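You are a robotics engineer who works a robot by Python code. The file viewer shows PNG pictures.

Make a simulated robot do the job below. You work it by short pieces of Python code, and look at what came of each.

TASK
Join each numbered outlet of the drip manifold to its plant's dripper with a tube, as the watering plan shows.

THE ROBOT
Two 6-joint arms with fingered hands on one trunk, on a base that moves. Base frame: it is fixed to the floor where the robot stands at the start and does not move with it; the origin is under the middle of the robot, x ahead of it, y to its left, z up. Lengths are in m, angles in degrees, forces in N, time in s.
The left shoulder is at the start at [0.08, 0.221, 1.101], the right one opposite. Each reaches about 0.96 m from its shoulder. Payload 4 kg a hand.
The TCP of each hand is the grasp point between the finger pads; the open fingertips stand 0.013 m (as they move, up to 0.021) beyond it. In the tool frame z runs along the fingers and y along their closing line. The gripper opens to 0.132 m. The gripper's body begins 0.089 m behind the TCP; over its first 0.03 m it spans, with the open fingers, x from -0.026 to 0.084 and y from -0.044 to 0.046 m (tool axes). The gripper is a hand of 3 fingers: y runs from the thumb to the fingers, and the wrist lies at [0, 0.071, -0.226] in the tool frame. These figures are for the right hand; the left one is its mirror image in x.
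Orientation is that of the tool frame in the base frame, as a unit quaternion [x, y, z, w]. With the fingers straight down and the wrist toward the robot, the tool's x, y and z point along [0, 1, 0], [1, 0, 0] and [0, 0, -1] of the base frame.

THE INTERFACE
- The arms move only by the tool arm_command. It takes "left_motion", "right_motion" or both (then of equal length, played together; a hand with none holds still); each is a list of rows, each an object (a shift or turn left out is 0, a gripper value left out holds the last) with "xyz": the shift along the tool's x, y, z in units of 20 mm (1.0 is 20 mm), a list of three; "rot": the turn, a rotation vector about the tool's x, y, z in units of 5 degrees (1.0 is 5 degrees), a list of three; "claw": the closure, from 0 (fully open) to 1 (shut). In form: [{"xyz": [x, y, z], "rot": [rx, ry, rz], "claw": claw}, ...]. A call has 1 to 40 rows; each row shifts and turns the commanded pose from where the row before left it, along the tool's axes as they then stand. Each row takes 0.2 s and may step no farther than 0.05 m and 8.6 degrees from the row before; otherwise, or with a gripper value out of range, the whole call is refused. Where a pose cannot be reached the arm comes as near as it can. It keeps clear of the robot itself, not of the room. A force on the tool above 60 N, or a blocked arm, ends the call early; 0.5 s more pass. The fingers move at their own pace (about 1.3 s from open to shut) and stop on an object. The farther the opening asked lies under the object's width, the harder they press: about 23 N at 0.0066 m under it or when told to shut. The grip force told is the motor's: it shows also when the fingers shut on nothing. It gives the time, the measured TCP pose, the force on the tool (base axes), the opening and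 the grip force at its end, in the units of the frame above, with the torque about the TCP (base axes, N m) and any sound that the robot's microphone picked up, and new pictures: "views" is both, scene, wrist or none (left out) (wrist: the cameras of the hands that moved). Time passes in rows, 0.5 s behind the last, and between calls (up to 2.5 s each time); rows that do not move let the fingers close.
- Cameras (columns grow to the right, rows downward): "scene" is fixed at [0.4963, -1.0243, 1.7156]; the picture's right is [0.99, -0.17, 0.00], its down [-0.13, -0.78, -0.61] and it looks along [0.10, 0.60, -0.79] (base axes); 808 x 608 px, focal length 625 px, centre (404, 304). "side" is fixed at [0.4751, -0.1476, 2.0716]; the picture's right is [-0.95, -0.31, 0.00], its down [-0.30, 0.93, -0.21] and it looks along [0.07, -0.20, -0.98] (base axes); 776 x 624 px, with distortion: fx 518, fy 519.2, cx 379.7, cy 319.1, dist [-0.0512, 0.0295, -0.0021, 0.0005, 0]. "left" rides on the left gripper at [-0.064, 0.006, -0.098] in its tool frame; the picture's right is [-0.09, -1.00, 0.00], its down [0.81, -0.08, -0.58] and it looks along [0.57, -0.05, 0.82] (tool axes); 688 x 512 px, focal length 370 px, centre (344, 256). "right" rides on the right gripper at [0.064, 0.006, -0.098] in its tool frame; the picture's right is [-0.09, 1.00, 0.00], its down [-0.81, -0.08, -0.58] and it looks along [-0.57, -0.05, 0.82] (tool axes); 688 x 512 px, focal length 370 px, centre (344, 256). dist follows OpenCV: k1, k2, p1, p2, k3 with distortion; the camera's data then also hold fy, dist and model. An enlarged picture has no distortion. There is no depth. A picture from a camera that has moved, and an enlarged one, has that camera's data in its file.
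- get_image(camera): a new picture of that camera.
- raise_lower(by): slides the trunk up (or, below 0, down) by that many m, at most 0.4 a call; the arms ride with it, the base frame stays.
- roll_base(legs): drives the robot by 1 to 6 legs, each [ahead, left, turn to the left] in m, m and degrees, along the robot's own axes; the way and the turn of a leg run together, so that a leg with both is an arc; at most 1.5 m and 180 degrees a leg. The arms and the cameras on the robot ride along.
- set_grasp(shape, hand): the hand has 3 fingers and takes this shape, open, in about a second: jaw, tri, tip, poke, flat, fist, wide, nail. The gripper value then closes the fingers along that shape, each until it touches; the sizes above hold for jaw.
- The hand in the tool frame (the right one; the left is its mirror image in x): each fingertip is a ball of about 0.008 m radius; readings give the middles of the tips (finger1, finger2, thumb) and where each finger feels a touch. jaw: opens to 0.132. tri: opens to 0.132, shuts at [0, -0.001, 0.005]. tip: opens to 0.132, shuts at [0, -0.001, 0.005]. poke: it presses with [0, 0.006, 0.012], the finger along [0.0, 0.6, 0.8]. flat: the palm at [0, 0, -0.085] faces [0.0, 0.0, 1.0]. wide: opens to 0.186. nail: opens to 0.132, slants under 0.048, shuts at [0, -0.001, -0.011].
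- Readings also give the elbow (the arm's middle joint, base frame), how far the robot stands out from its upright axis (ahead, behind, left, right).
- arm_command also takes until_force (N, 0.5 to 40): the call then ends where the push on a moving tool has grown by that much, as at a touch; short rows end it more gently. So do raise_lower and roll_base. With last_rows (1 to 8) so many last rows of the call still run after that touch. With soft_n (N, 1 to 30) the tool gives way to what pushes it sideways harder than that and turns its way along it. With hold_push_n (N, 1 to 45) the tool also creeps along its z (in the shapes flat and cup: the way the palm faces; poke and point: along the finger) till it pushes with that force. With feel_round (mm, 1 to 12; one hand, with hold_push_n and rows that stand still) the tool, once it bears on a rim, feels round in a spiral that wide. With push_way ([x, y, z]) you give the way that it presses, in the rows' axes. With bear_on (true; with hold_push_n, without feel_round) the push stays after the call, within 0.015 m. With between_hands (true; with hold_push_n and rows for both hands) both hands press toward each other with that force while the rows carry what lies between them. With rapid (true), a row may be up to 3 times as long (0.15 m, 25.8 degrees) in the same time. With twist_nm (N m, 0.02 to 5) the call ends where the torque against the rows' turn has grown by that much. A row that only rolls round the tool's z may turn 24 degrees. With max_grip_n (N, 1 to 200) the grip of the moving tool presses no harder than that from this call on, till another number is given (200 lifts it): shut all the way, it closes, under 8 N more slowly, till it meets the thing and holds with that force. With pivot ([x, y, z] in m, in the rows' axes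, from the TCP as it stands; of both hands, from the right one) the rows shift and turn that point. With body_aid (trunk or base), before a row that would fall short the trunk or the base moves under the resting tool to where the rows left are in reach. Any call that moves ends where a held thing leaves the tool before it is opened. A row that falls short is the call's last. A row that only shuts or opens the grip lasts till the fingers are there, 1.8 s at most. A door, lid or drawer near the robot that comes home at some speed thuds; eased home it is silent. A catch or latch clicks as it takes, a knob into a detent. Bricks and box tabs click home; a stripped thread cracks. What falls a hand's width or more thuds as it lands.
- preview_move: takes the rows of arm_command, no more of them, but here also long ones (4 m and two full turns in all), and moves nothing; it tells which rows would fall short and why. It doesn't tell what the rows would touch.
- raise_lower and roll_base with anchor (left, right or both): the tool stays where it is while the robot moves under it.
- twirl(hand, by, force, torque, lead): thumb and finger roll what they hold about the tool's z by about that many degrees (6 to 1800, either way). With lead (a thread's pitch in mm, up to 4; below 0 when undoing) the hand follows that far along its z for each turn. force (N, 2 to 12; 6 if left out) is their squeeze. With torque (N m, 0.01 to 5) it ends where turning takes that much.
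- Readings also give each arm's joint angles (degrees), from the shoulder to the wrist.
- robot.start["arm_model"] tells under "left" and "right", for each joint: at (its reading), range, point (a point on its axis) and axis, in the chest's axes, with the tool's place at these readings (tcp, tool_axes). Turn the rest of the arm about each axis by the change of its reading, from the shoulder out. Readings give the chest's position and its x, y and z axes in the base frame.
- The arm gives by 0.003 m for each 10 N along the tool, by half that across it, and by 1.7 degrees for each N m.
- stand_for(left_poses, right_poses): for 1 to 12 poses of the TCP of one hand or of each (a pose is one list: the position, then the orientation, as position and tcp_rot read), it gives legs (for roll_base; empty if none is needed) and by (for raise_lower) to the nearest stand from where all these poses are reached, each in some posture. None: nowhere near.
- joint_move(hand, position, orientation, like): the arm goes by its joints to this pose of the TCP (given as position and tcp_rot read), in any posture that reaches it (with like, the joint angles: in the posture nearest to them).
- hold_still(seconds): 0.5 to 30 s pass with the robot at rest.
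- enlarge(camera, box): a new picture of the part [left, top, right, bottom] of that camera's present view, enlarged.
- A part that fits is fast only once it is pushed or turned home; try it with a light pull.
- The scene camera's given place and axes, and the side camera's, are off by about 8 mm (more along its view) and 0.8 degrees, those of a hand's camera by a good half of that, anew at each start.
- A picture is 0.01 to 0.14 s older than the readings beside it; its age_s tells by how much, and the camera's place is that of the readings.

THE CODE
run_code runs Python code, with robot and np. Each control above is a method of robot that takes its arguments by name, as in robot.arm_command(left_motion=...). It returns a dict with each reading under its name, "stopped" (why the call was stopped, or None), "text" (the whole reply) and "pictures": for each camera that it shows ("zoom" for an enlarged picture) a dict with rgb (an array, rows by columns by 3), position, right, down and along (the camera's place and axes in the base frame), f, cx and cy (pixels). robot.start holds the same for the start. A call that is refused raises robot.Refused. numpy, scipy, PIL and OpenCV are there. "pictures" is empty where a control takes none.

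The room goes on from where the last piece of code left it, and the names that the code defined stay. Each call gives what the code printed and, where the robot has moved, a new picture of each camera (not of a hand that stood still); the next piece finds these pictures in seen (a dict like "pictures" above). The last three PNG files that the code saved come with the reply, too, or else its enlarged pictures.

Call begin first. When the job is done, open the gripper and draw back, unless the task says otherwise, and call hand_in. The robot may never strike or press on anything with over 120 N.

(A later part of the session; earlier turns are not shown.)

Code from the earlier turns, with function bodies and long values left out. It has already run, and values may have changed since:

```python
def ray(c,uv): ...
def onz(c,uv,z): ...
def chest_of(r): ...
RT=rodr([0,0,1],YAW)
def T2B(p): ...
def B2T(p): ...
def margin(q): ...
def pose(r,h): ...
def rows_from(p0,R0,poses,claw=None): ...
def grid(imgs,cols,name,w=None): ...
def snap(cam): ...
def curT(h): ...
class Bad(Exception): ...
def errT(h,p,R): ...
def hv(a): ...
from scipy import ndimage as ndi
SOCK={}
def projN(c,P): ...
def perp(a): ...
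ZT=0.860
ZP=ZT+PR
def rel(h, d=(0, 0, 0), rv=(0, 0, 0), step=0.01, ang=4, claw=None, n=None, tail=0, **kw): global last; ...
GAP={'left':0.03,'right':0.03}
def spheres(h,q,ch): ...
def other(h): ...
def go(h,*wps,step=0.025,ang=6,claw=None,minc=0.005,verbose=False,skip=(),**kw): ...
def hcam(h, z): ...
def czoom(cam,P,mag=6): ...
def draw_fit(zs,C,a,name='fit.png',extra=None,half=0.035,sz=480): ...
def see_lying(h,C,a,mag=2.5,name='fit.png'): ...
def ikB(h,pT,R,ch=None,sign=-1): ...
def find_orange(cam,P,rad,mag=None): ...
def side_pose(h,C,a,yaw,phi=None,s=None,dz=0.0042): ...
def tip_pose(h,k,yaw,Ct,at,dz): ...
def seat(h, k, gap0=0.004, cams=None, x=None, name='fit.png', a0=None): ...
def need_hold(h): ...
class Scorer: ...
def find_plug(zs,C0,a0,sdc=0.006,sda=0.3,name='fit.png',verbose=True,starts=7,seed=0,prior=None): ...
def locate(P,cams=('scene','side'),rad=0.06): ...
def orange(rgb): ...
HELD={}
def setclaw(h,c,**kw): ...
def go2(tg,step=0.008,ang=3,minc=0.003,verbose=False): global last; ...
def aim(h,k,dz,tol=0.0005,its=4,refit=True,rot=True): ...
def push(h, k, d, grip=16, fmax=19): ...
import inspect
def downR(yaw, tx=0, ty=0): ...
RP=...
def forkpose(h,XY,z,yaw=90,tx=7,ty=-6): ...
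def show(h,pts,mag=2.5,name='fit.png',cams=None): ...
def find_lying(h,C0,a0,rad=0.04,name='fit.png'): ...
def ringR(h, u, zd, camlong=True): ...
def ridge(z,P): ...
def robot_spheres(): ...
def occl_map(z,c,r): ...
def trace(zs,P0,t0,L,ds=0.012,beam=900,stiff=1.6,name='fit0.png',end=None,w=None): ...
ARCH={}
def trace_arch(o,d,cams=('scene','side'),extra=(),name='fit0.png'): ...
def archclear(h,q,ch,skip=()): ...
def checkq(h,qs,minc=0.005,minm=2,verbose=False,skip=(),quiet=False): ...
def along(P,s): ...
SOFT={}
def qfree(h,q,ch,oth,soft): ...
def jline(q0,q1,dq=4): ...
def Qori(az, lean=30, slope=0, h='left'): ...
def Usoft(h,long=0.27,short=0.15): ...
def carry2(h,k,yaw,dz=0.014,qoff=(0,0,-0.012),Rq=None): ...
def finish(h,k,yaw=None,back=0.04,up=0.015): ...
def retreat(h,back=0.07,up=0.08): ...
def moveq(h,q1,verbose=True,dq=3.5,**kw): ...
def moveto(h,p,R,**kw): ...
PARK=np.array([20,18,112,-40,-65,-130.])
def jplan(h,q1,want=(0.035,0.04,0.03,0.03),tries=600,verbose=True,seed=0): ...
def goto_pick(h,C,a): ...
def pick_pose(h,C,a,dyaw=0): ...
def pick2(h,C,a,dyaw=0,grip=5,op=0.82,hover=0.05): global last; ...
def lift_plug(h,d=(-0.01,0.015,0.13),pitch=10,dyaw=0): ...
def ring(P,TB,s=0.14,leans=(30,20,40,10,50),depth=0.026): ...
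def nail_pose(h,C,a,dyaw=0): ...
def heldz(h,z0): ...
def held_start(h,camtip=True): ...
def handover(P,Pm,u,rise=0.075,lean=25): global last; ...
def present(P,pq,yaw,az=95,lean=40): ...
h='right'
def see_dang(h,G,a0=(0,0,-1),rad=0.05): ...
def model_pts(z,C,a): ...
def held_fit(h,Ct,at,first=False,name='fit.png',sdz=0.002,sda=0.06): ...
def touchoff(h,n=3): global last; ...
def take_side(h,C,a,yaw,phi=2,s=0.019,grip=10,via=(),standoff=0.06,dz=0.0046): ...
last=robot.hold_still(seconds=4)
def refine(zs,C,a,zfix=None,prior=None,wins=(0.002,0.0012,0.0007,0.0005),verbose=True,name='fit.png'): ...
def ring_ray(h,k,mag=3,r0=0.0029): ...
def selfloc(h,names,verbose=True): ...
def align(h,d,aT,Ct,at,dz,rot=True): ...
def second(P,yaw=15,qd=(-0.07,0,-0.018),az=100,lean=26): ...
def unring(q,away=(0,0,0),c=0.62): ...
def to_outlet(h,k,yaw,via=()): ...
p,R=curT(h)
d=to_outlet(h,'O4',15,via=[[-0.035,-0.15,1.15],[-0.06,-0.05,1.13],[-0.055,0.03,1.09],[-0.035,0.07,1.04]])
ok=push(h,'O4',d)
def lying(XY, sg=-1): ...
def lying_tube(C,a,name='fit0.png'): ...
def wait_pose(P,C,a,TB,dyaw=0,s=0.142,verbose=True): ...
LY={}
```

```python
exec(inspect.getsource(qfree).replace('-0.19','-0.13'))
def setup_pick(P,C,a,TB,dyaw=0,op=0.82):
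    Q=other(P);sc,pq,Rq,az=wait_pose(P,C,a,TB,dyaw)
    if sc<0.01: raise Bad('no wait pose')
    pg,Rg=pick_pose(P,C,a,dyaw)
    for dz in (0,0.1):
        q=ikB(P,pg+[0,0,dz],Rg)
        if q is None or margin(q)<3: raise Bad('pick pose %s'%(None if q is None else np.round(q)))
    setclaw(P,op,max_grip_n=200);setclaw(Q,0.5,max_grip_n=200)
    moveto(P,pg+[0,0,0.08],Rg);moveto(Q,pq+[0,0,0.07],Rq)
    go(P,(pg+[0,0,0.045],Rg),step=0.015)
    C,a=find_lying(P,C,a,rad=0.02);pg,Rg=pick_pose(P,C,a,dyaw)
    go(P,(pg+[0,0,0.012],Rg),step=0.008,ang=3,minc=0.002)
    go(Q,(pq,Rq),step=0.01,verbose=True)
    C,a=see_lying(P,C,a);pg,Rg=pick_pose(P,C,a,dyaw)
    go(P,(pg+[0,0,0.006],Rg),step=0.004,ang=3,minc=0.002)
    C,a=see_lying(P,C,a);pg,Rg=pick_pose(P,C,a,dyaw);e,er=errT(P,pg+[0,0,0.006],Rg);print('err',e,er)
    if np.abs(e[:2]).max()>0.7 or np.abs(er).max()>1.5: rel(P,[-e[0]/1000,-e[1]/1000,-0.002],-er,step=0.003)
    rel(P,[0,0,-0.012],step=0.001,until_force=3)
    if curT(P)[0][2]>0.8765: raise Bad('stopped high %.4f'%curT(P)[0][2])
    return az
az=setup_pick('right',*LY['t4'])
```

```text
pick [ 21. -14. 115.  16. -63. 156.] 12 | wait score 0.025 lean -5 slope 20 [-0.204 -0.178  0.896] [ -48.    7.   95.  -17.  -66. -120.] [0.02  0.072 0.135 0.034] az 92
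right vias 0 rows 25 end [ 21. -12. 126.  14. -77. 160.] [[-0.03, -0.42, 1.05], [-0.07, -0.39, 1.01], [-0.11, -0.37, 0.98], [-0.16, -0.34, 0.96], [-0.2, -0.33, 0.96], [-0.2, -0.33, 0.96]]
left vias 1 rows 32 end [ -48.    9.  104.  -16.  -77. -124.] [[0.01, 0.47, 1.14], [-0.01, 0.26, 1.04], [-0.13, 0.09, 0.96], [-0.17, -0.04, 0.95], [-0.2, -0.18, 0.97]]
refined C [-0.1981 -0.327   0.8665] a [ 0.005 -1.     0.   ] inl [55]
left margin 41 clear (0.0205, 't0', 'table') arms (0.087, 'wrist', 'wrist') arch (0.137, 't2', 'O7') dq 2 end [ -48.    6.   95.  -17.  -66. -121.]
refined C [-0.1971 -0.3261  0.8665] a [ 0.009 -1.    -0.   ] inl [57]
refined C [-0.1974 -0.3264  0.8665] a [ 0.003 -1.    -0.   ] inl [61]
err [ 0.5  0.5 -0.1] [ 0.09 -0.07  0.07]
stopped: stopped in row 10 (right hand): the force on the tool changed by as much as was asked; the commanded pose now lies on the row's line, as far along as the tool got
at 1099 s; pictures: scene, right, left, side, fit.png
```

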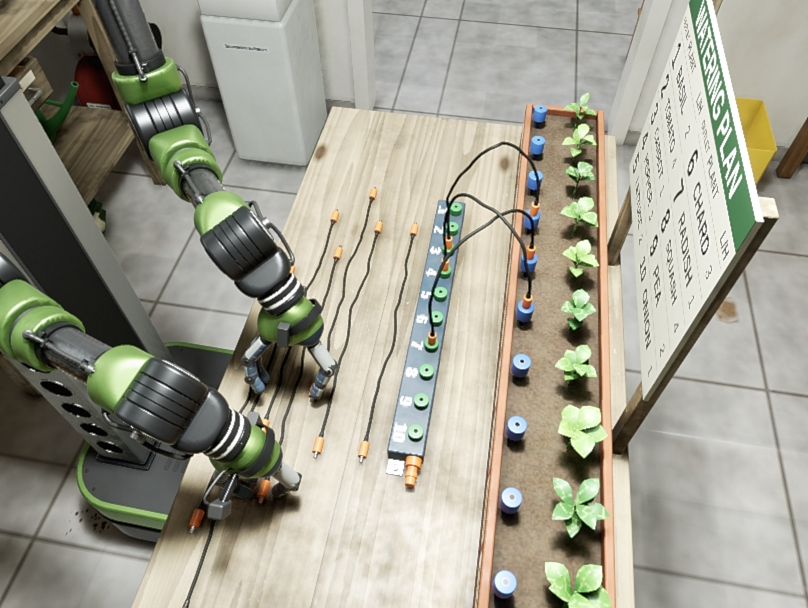

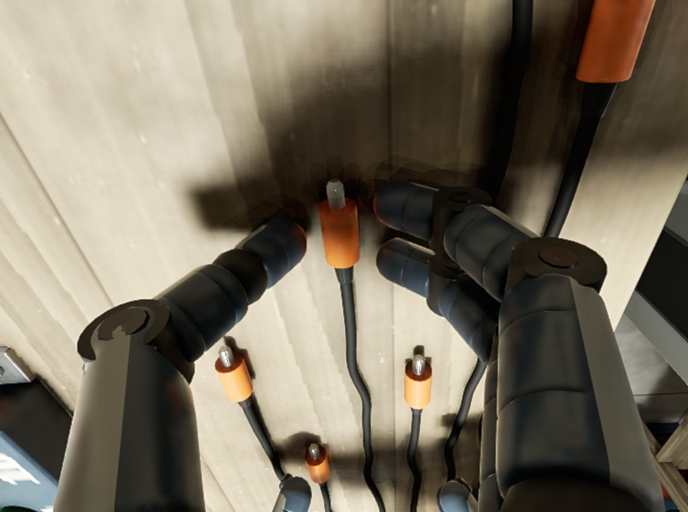

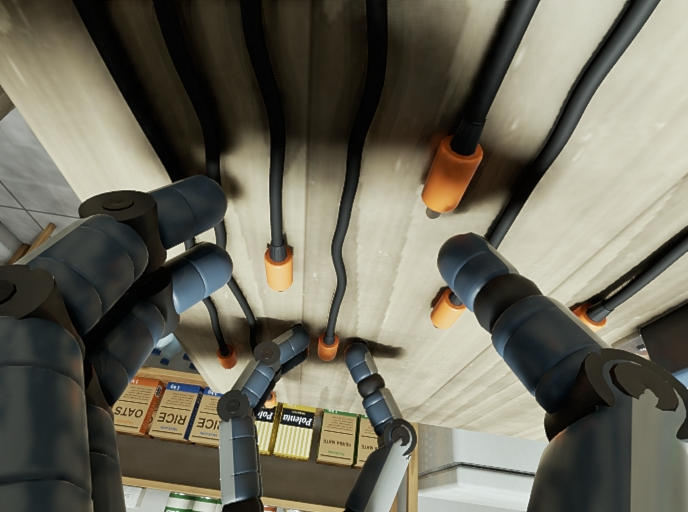

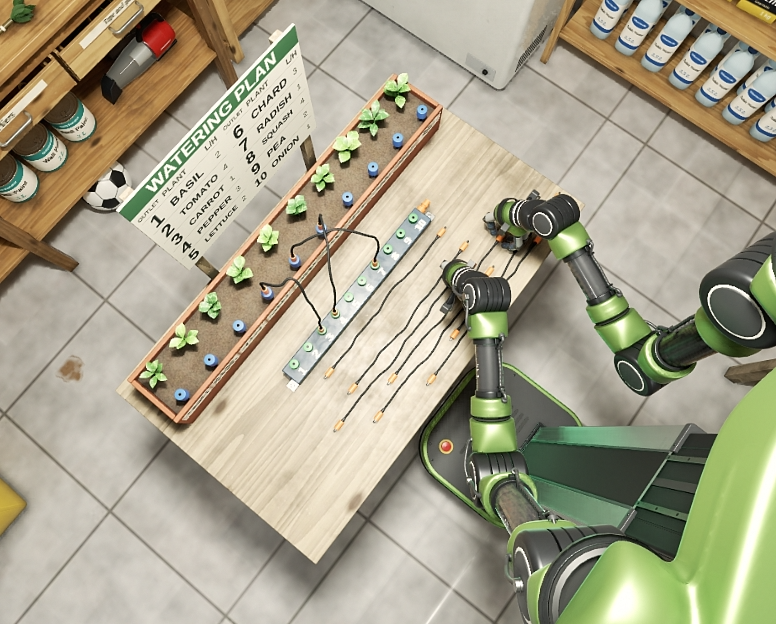

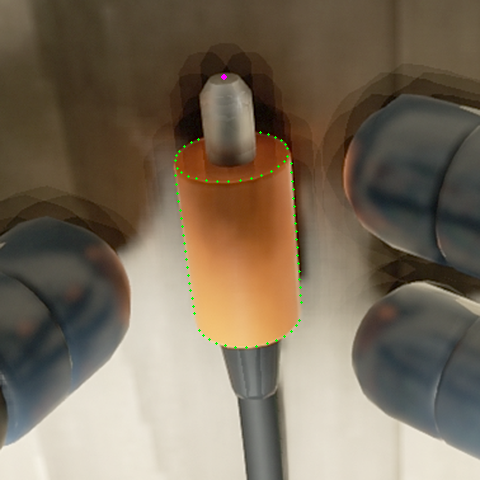

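```python
def lift_ring(P,dz=0.095):
    global last
    Q=other(P)
    last=robot.arm_command(**{P+'_motion':[{'claw':1.0}]+[{}]*2},max_grip_n=5,hold_push_n=3);GAP[P]=0.012;need_hold(P)
    p,R=pose(last,P);ps=[(p+[0,0,z],R) for z in np.r_[0.004,0.009,0.016,np.linspace(0.026,dz,7)]]
    last=robot.arm_command(**{P+'_motion':rows_from(p,R,ps)+[{}]},views='none')
    if last['stopped']: raise Bad(last['stopped'])
    need_hold(P);im0=snap(Q)['rgb']
    setclaw(Q,1.0,max_grip_n=6);need_hold(P);im1=snap(Q)['rgb'];grid([im0,im1],2,'fit.png',w=688);print('ring gap',last[Q+'_finger_gap'],last.get(Q+'_touch'))
def handover2(P,az,lean=None):
    Q=other(P);pp,RP_=curT(P);pq,Rq=curT(Q)
    go2({Q:(pq+[0,0,0.135]+0.008*hv(az),Rq),P:(pp+[0,0,0.05],RP_)},step=0.014,verbose=True)
    setclaw(P,0.62,n=3,max_grip_n=200);rel(P,-0.05*hv(az)+[0,0,0.035],step=0.015);print('heard',last.get('heard'))
    setclaw(P,0.78,max_grip_n=200)
lift_ring('right')
```

```text
ring gap 0.0 None
at 1107 s; pictures: scene, right, left, side, fit.png
```

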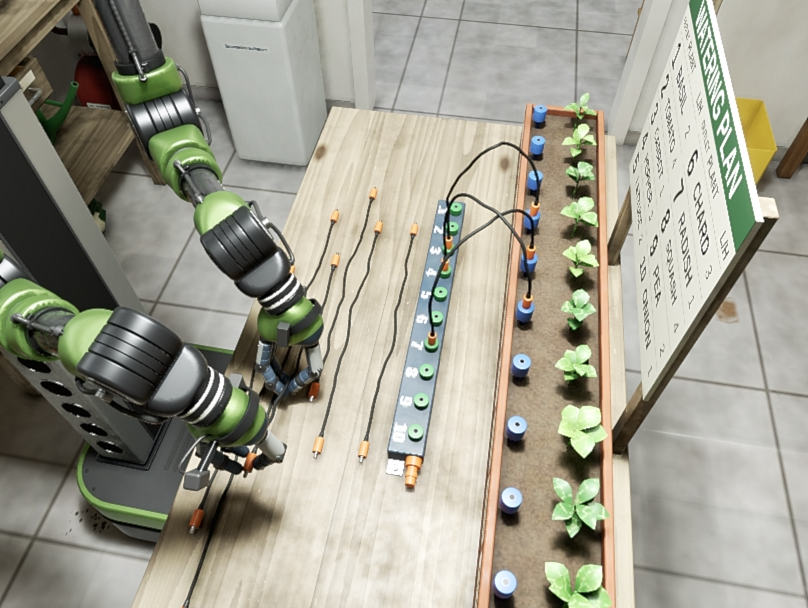

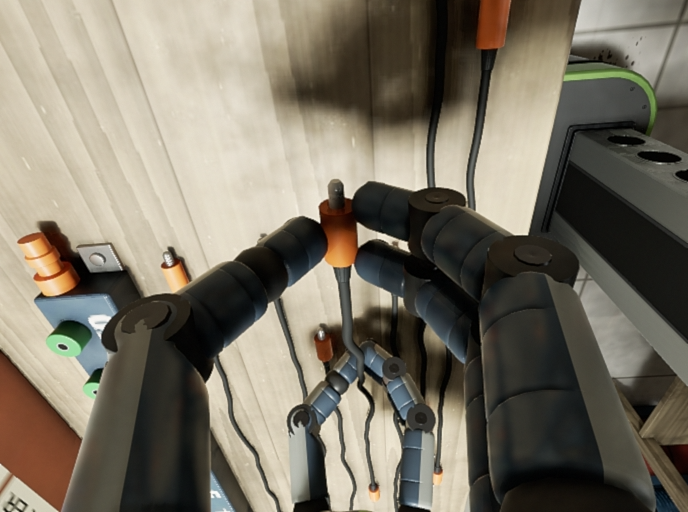

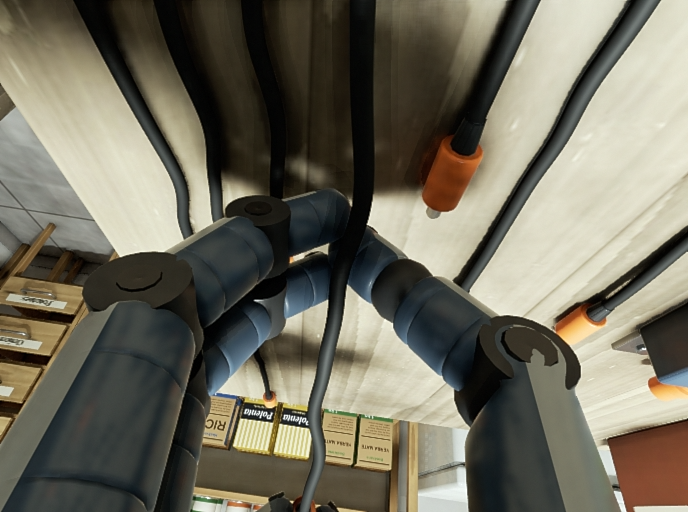

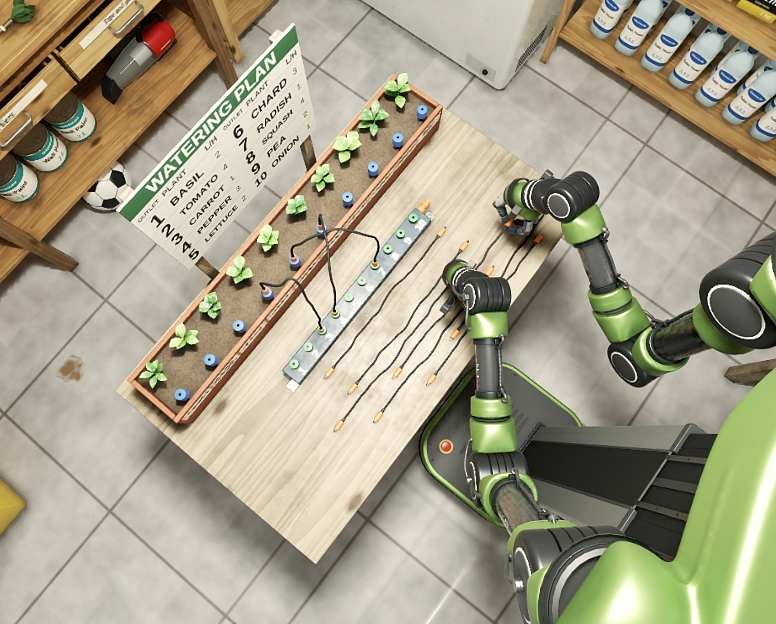

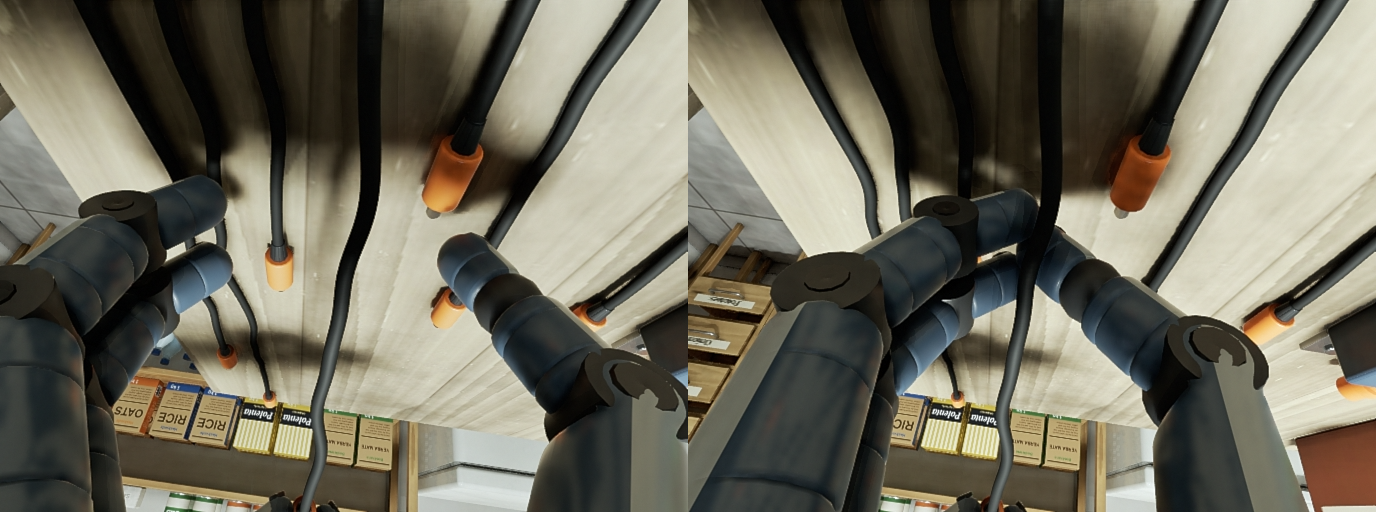

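```python
handover2('right',az)
def aside(P,q=(42,5,100,85,-85,30)):
    Q=other(P);pq,Rq=curT(Q);u=Rq[:,0]*(1 if Q=='right' else -1)*[1,1,0];u/=np.linalg.norm(u)
    SOFT['tube']=np.array([pq+u*s+[0,0,-0.7*abs(s)*min(1,abs(s)/0.12)] for s in np.linspace(-0.14,0.22,20)]);moveq(P,q);SOFT.clear()
aside('right')
G=present('right',[-0.02,-0.29,1.33],25)
C,a=see_dang('right',G)
```

```text
left 28 (0.034, 'f0', 'table') [ -47.   12.  112.  -16.  -87. -127.]
right 9 (0.0998, 'f0', 'table') [ 20.  -7. 133.  13. -88. 163.]
arms 0.091
heard None
right vias 0 rows 38 end [ 42.   5. 100.  85. -85.  30.] [[-0.19, -0.38, 1.05], [-0.15, -0.39, 1.03], [-0.1, -0.4, 1.02], [-0.05, -0.41, 1.04], [-0.02, -0.42, 1.09], [-0.02, -0.43, 1.1]]
left margin 19 clear (0.164, 'f0', 'table') arms (0.103, 'elbow', 'upper') arch (0.155, 't2', 'O7') dq 2 end [ -58.   54.   76.  -65.  -77. -136.]
right vias 0 rows 11 end [  39.  -13.  112.   90. -106.   11.] [[-0.03, -0.41, 1.09], [-0.04, -0.38, 1.09], [-0.07, -0.35, 1.08], [-0.09, -0.32, 1.08], [-0.11, -0.29, 1.08], [-0.14, -0.26, 1.08], [-0.14, -0.26, 1.08]]
Traceback (most recent call last):
  File "code142", line 7, in <module>
    C,a=see_dang('right',G)
        ~~~~~~~~^^^^^^^^^^^
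  File "code127", line 12, in see_dang
    if best is None: raise Bad('dangling plug not found')
                     ^^^^^^^^^^^^^^^^^^^^^^^^^^^^^^^^^^^^
Bad: dangling plug not found
at 1136 s; pictures: scene, right, left, side, 1687_zoom.png, 1688_zoom.png, 1689_zoom.png
```

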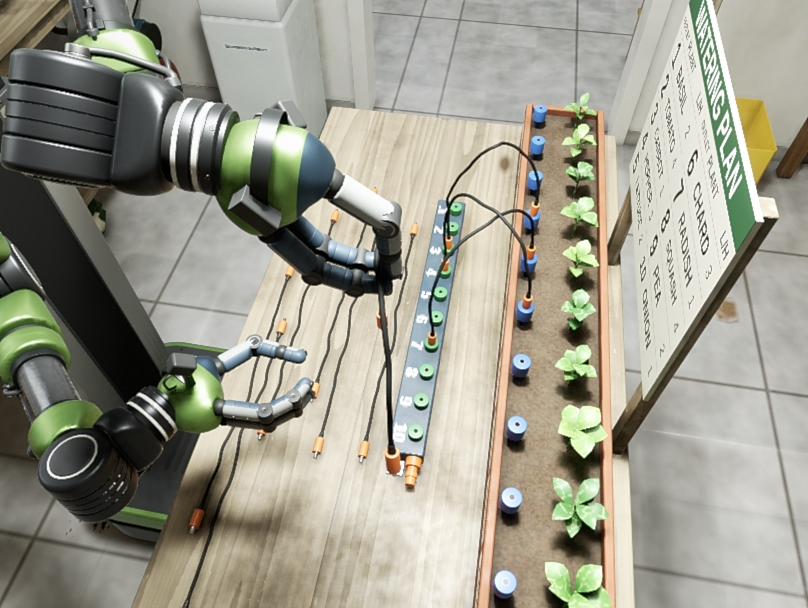

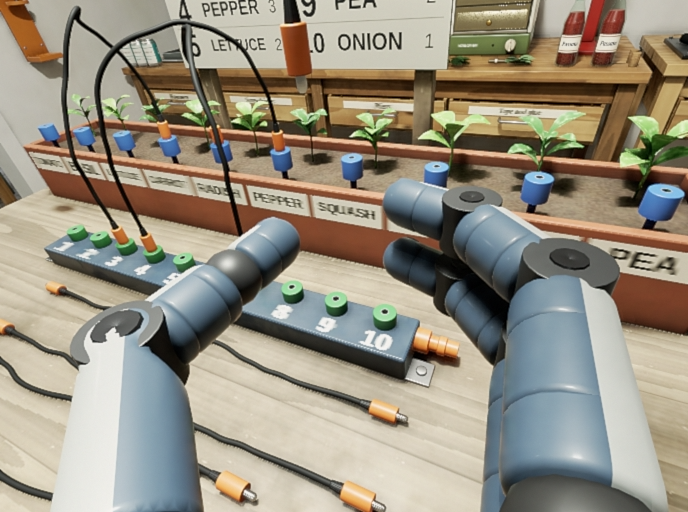

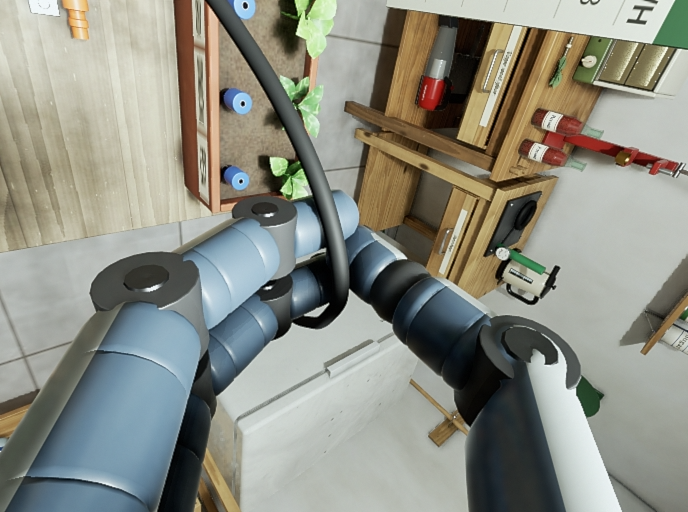

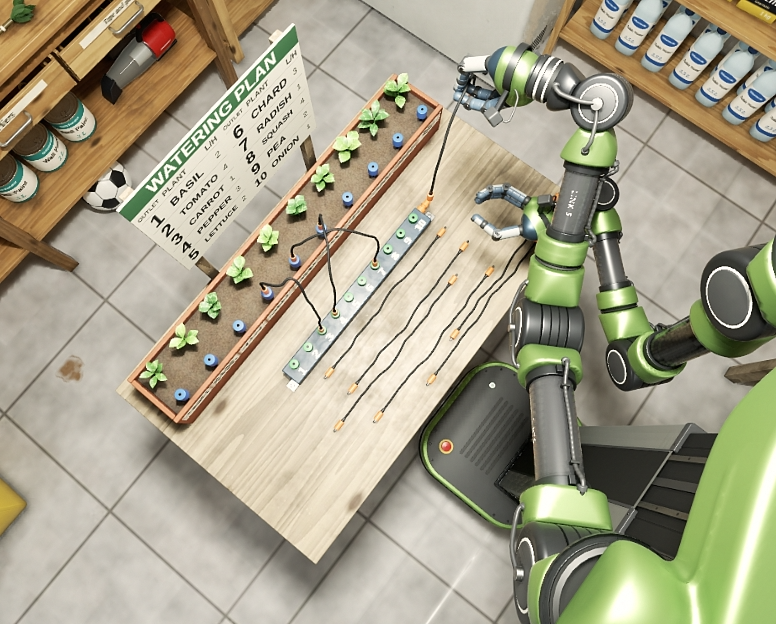

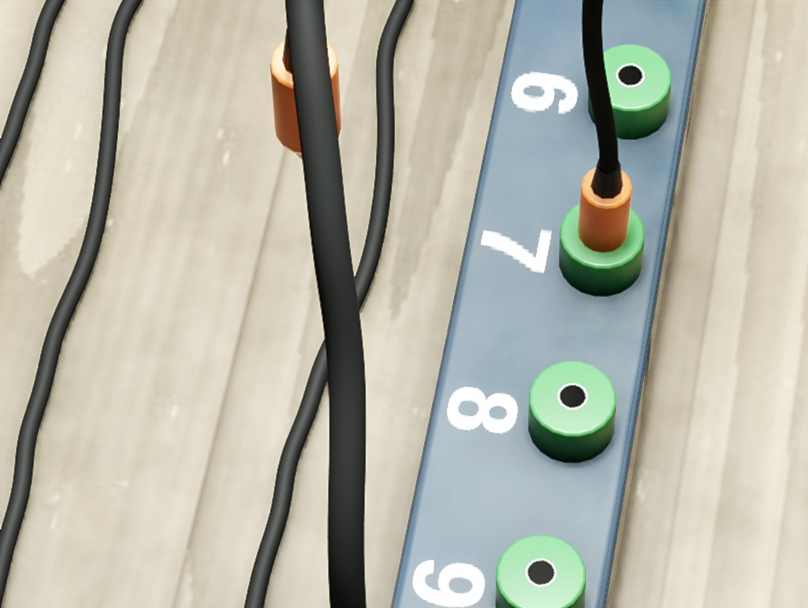

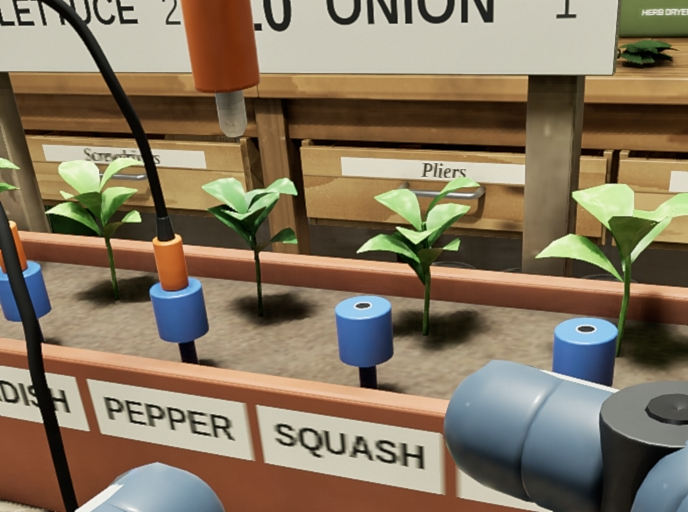

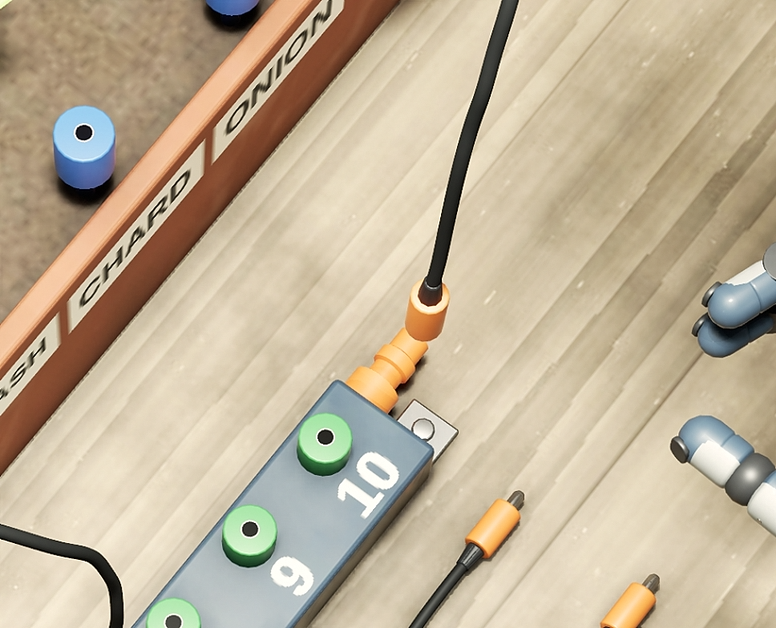

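```python
def see_dang(h,G,a0=(0,0,-1),rad=0.08):
    GB=T2B(G);z=hcam(h,snap(h));m=ndi.binary_opening(orange(z['rgb']),iterations=2);lab,n=ndi.label(m);c=[]
    for i,sl in enumerate(ndi.find_objects(lab)):
        ys,xs=np.nonzero(lab[sl]==i+1)
        if len(xs)<120: continue
        uv=np.array([xs.mean()+sl[1].start+.5,ys.mean()+sl[0].start+.5]);o,dd=ray(z,uv);dd=dd/np.linalg.norm(dd)
        dist=z['f']*np.sqrt(270e-6/len(xs))/(dd@z['along'])**1.5;P=o+dd*dist;c.append((np.linalg.norm(P-GB),P,o,dd,dist))
    if not c: raise Bad('no blob')
    e,P,o,dd,dist=min(c,key=lambda t:t[0])
    if e>rad: raise Bad('nearest blob %.3f off'%e)
    zs=[czoom(cc,P,5) for cc in ('scene','side')];ts=np.arange(dist*0.75,dist*1.2,0.001);S=0;rng=np.random.default_rng(0);aB=RT@np.array(a0,float)/np.linalg.norm(a0)
    u,v=perp(aB);th=rng.uniform(0,6.28,80);pts=aB*rng.uniform(-0.009,0.009,80)[:,None]+0.005*(np.cos(th)[:,None]*u+np.sin(th)[:,None]*v)
    for zz in zs:
        mm=orange(zz['rgb']).astype(np.float32);uv=projN(zz,((o+ts[:,None]*dd)[:,None]+pts[None]).reshape(-1,3))-0.5
        S=S+ndi.map_coordinates(mm,[uv[:,1],uv[:,0]],order=0,mode='constant').reshape(len(ts),-1).mean(1)
    S=S-((ts-dist)/dist/0.25)**2;C=o+dd*ts[S.argmax()];print('ray depth',round(ts[S.argmax()],3),'by size',round(dist,3),'score',round(S.max(),2))
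    zs=[czoom(h,C,min(5,max(2.5,np.linalg.norm(C-o)/0.055)))]+[czoom(cc,C,6) for cc in ('scene','side')]
    best=None
    for j in (1,2):
        C1,a=find_plug([zs[0],zs[j]],C,aB,sdc=0.003,sda=0.25,name=None,verbose=False);s=min(refine.inl)+0.3*max(refine.inl)
        if best is None or s>best[0]: best=(s,C1,a,refine.inl,j)
        if min(refine.inl)>35: break
    _,C,a,inl,j=best;draw_fit(zs,C,a,'fit0.png',half=0.028);print('dangling',np.round(B2T(C),4),np.round(RT.T@a,3),inl,j)
    if min(inl)<15: raise Bad('poor fit')
    return C,a
h='right';C,a=see_dang(h,G);print(B2T(C)-curT('left')[0])
take_side(h,C,a,25)
carry2(h,'D7',28)
d=aim(h,'D7',0.008,tol=0.0006)
```

```text
ray depth 0.212 by size 0.232 score 0.61
dangling [-0.0491 -0.1958  1.1266] [-0.001 -0.006 -1.   ] [51, 51] 1
[-0.0281  0.0945 -0.203 ]
right margin 11 clear (0.1717, 'wrist', 'table') arms (0.104, 'upper', 'elbow') arch (0.173, 't0', 'O7') dq 3 end [ 31. -11. 119.  90. -97.  19.]
plug C [-0.0465 -0.1941  1.1236] a [-0.033 -0.014 -0.999] inl [68] [0.61]
offset in tool axes [-0.7 -1.2  1.3] [62]
offset in tool axes [ 1.5 -0.  -0.4] [67]
offset in tool axes [ 0.1  0.6 -0.8] [66]
offset in tool axes [-0.4  0.5 -0.6] [67]
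touch depth mm (upper,lower,thumb) [-3.2 -1.4 -1. ]
regrasp
offset in tool axes [-0.4  0.6  2.3] [67]
offset in tool axes [-0.5  0.3 -0.8] [64]
offset in tool axes [-0.3  0.1 -0.3] [67]
touch depth mm (upper,lower,thumb) [-1.  -0.3 -0.1]
held C [-5.9 -1.4  4.6] a [-0.987 -0.139  0.085] tip [-25.6  -4.2   6.3] 41
right 27 (0.0307, 'f0', 'plants') [  9.  19.  78.  79. -79.   6.]
left 37 (0.0664, 't0', 'board') [ -43.   60.   53.  -61.  -58. -125.]
arms 0.104
right 36 (0.0223, 'f0', 'D7') [  9.  20.  69.  81. -78.  -3.]
left 48 (0.064, 't0', 'board') [ -43.   57.   50.  -65.  -55. -118.]
arms 0.108
held C [-5.9 -1.4  4.5] a [-0.987 -0.138  0.076] tip [-25.7  -4.2   6. ] 42
selfloc ['D7'] [-0.  -0.5 -0.2] [-0.  0. -0.]
tip-hole [ 0.7 -0.9 14.2] tilt [-0.6 -0.4]
selfloc ['D7'] [0.1 0.5 0.3] [ 0. -0.  0.]
tip-hole [0.4 0.5 7.2] tilt [ 0.2 -0. ]
at 1160 s; pictures: scene, right, left, side, fit0.png, fit.png
```

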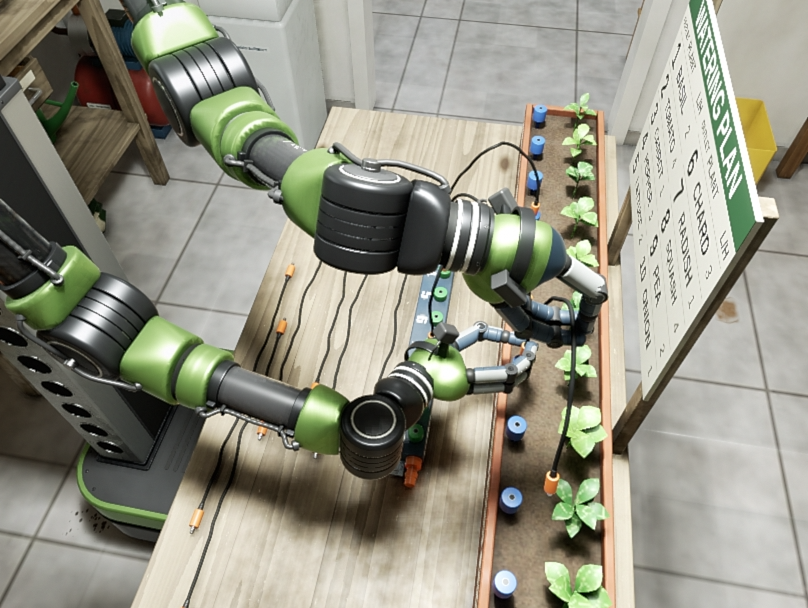

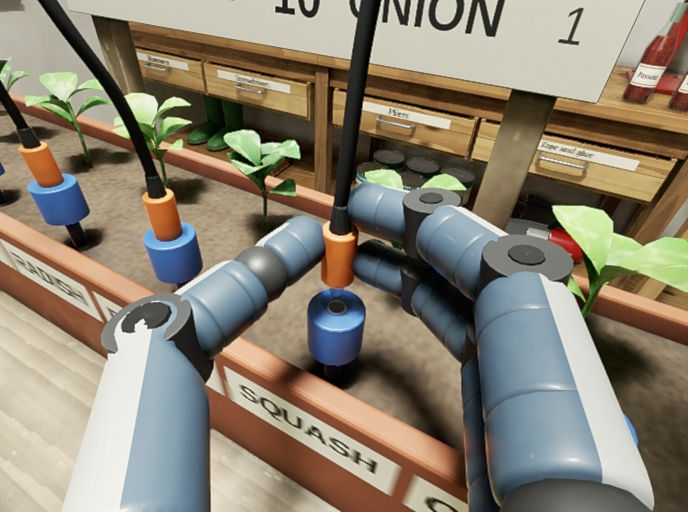

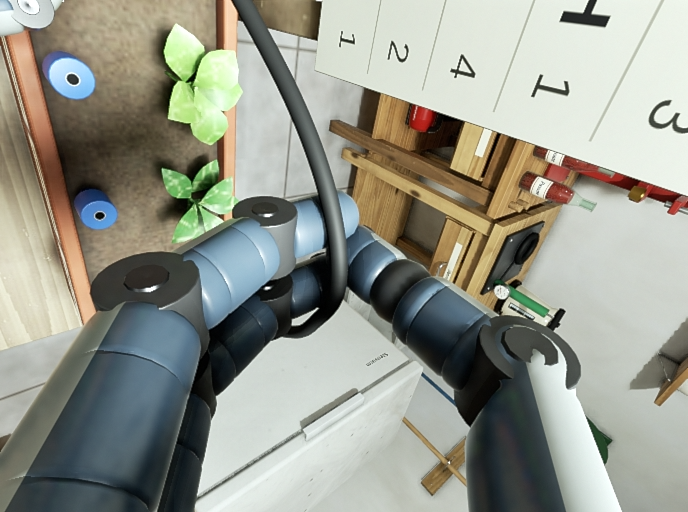

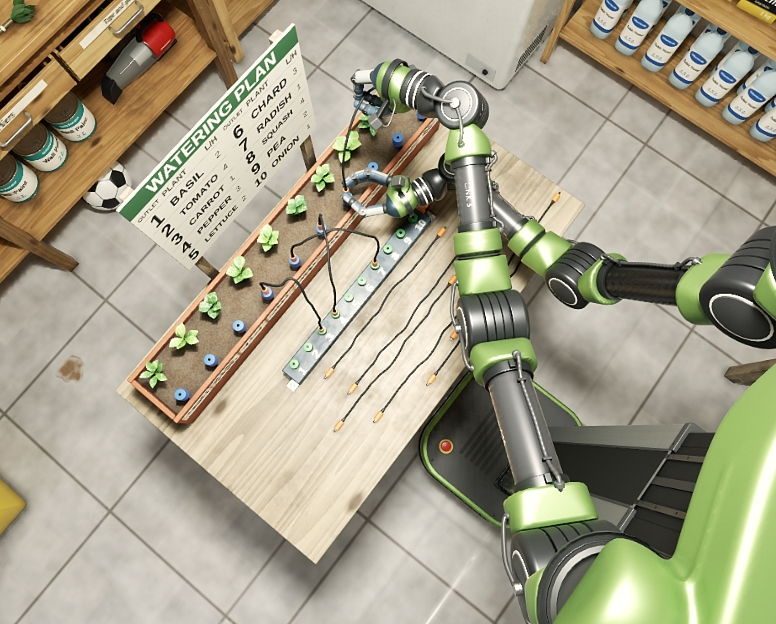

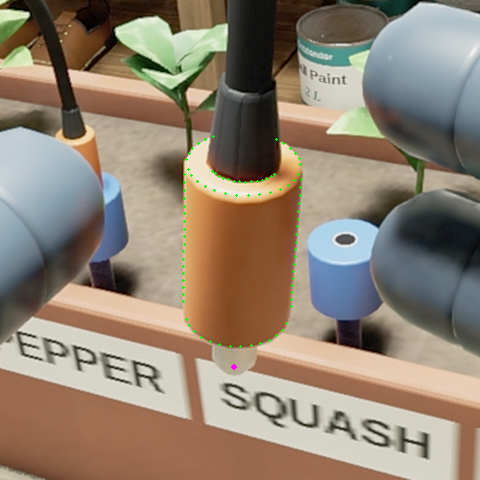

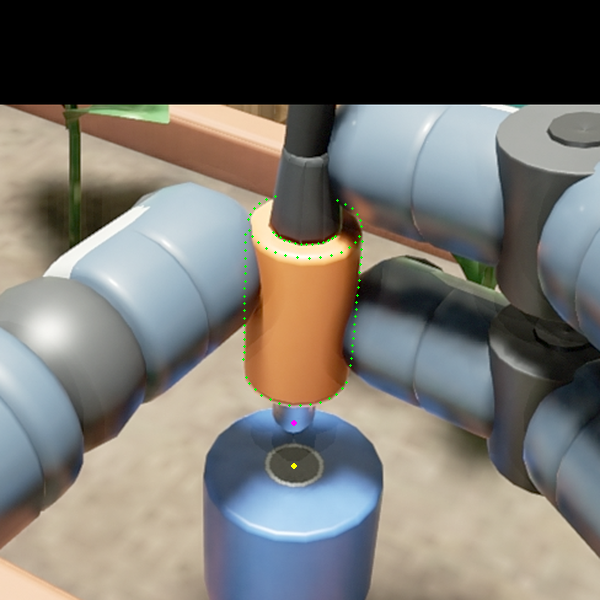

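```python
rel('left',[-0.015,0,-0.010],step=0.005)
ok=push(h,'D7',d)
if ok:
    finish(h,'D7');seat(h,'D7',cams=[h,'scene'])
    p,R=curT(h);go(h,(p-0.06*hv(28)+[0,-0.01,0.02],R),step=0.012,verbose=True)
    pq,Rq=curT('left');print(pq)
    Cc,e,_=locate(T2B(pq+[-0.01,-0.1,-0.15]),cams=('scene','left'),rad=0.06);print(B2T(Cc)-pq,e)
```

```text
depth,Fz,Fxy [(-3.9, 0.6, 1.1), (-1.2, -0.1, 0.2), (-0.1, 1.2, 1.1), (2.0, 3.6, 1.0), (2.4, 5.0, 2.2), (2.4, 6.4, 2.4), (3.8, 7.9, 2.5), (4.1, 9.2, 1.1), (5.4, 11.4, 1.8), (8.2, 8.8, 2.4)] snap
pressed 11.0 left [-1.3  0.9  1.3] None
heard None None
D7 shoulder gap mm -2.4 tilt [-1.7 -3.5] [38, 54]
right margin 27 clear (0.0376, 'f0', 'D7') arms (0.114, 'cam', 'f2') arch (0.052, 't2', 'O7') dq 2 end [ 18.   8.  86.  81. -88.   1.]
[ 0.1365 -0.2348  1.2071]
Traceback (most recent call last):
  File "code144", line 7, in <module>
    Cc,e,_=locate(T2B(pq+[-0.01,-0.1,-0.15]),cams=('scene','left'),rad=0.06);print(B2T(Cc)-pq,e)
           ~~~~~~^^^^^^^^^^^^^^^^^^^^^^^^^^^^^^^^^^^^^^^^^^^^^^^^^^^^^^^^^^^
  File "code69", line 55, in locate
    if best is None: raise Bad('not located')
                     ^^^^^^^^^^^^^^^^^^^^^^^^
Bad: not located
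at 1177 s; pictures: scene, right, left, side, fit.png
```

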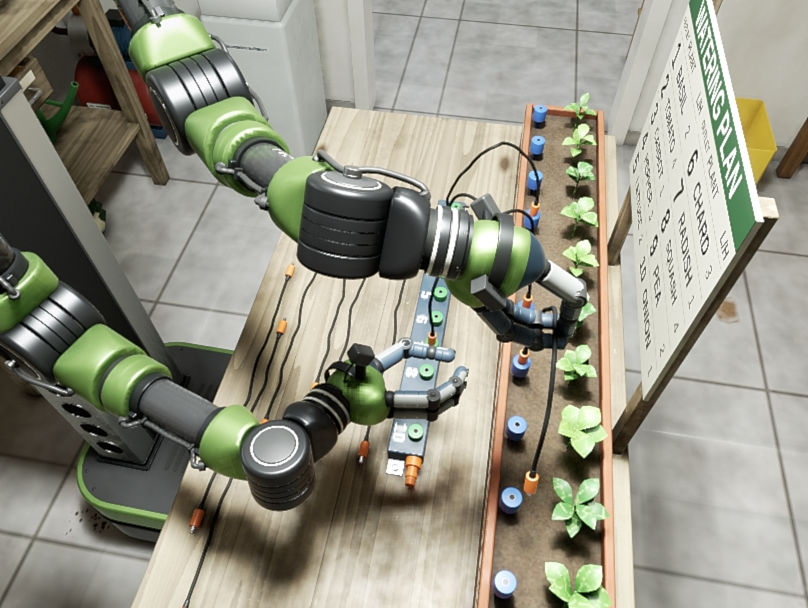

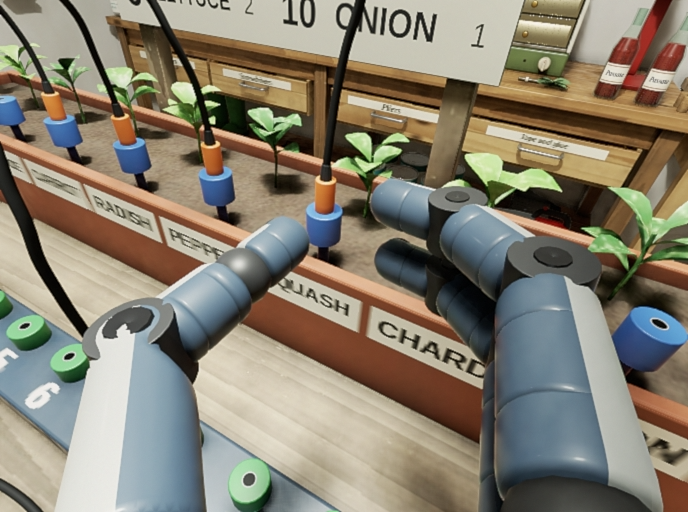

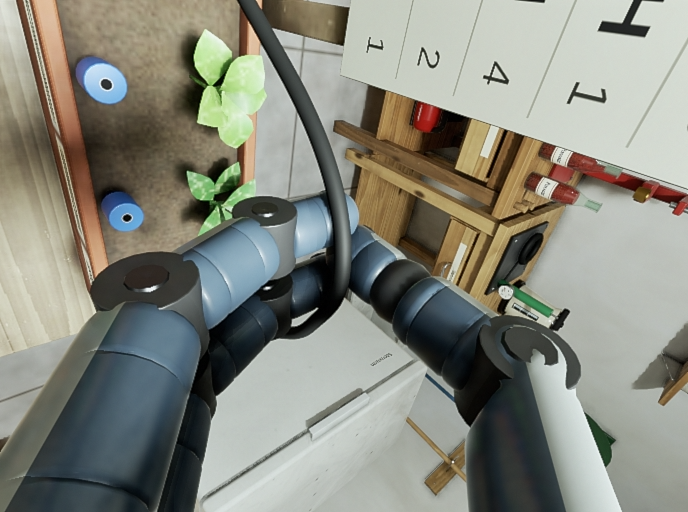

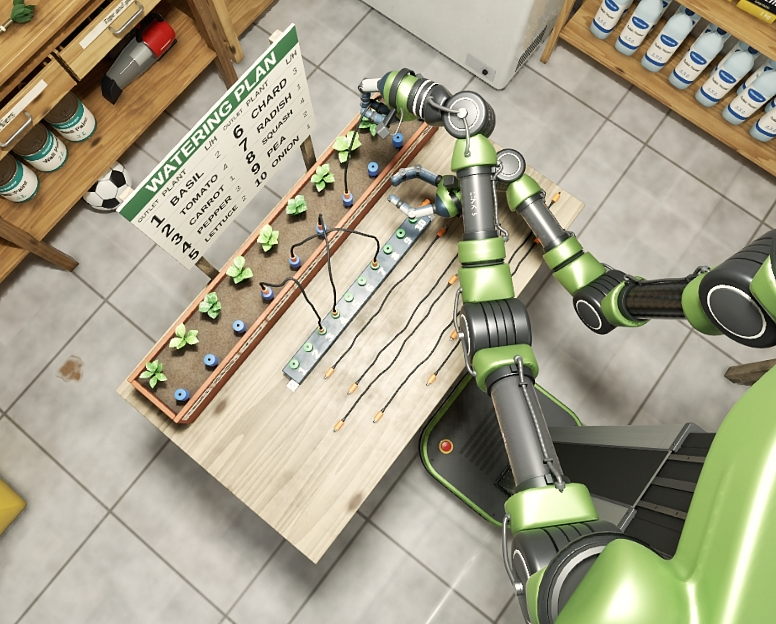

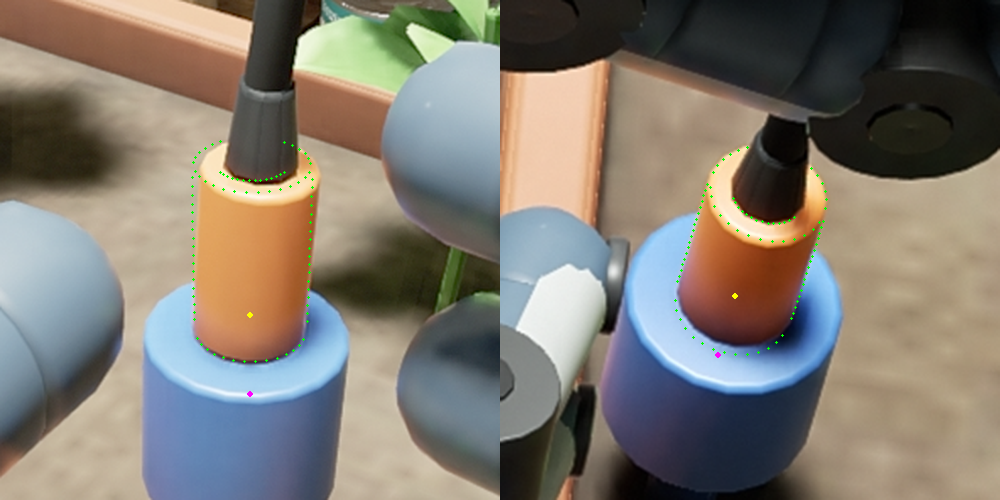

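```python
def second(P,k,drop1,yaw=15,qx=0.055,az=98,lean=26,dist=None):
    Q=other(P);sg=1 if P=='right' else -1;pq,Rq=curT(Q);top=B2T(SOCK[k])+[0,0,0.03];L=dist or np.linalg.norm(pq-top)-0.008
    pn=np.array([qx,top[1]-sg*0.075,0]);pn[2]=top[2]+np.sqrt(L**2-((pn-top)[:2]**2).sum())
    drop2=0.338-drop1;tilt=np.radians(np.interp(drop2,[0.075,0.10,0.16],[36,25,8]))
    G=pn+[-0.025,-0.10*sg,-drop2];a0=np.array([-0.08,-np.sin(tilt)*sg,-np.cos(tilt)]);a0/=np.linalg.norm(a0)
    setclaw(P,0.78,max_grip_n=200);pg,Rg,v=side_pose(P,T2B(G),RT@a0,yaw,2,0.019)
    cur=pq+[-0.01,-0.1*sg,-drop2];SOFT['tube']=np.array([cur+(pq-cur)*s for s in np.linspace(-0.15,1,12)]+[top+(pq-top)*s for s in np.linspace(0,1,10)])
    moveto(P,pg-0.115*v,Rg);SOFT.clear()
    go(Q,(pn,Qori(az*sg,lean,0,Q)),step=0.008,ang=2,verbose=True)
    if last.get('heard'): raise Bad(last['heard'])
    globals()['last']=robot.hold_still(seconds=2.5)
    return see_dang(P,G,a0=a0)
C,a=second(h,'D7',0.203);print(B2T(C)-curT('left')[0])
take_side(h,C,a,15,standoff=0.05)
```

```text
right vias 0 rows 13 end [ 41.  -5. 113.  76. -99.  12.] [[0.03, -0.21, 1.05], [0.0, -0.25, 1.06], [-0.02, -0.28, 1.07], [-0.05, -0.31, 1.08], [-0.08, -0.34, 1.09], [-0.08, -0.34, 1.09]]
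left margin 39 clear (0.0903, 't0', 'board') arms (0.127, 'wrist', 'cam') arch (0.161, 'f0', 'O7') dq 2 end [ -46.   49.   71.  -51.  -75. -133.]
ray depth 0.255 by size 0.293 score 0.6
dangling [ 0.0527 -0.3121  1.0579] [ 0.036 -0.31  -0.95 ] [66, 72] 1
[-0.0021 -0.1031 -0.1374]
right margin 18 clear (0.1198, 'f0', 'D9') arms (0.133, 'cam', 'f2') arch (0.197, 't2', 'O7') dq 3 end [ 32.   3.  98.  75. -89.   1.]
plug C [ 0.0526 -0.3108  1.0557] a [-0.011 -0.318 -0.948] inl [74] [0.71]
offset in tool axes [-1.5  0.3 -0.9] [72]
offset in tool axes [-0.7 -0.   0.1] [71]
offset in tool axes [0.1 0.1 0.5] [69]
touch depth mm (upper,lower,thumb) [-1.5 -1.1 -0.7]
held C [-8.3  1.   3.6] a [-0.999 -0.038 -0.019] tip [-28.3   0.3   3.2] 51
at 1193 s; pictures: scene, right, left, side, fit0.png, fit.png
```

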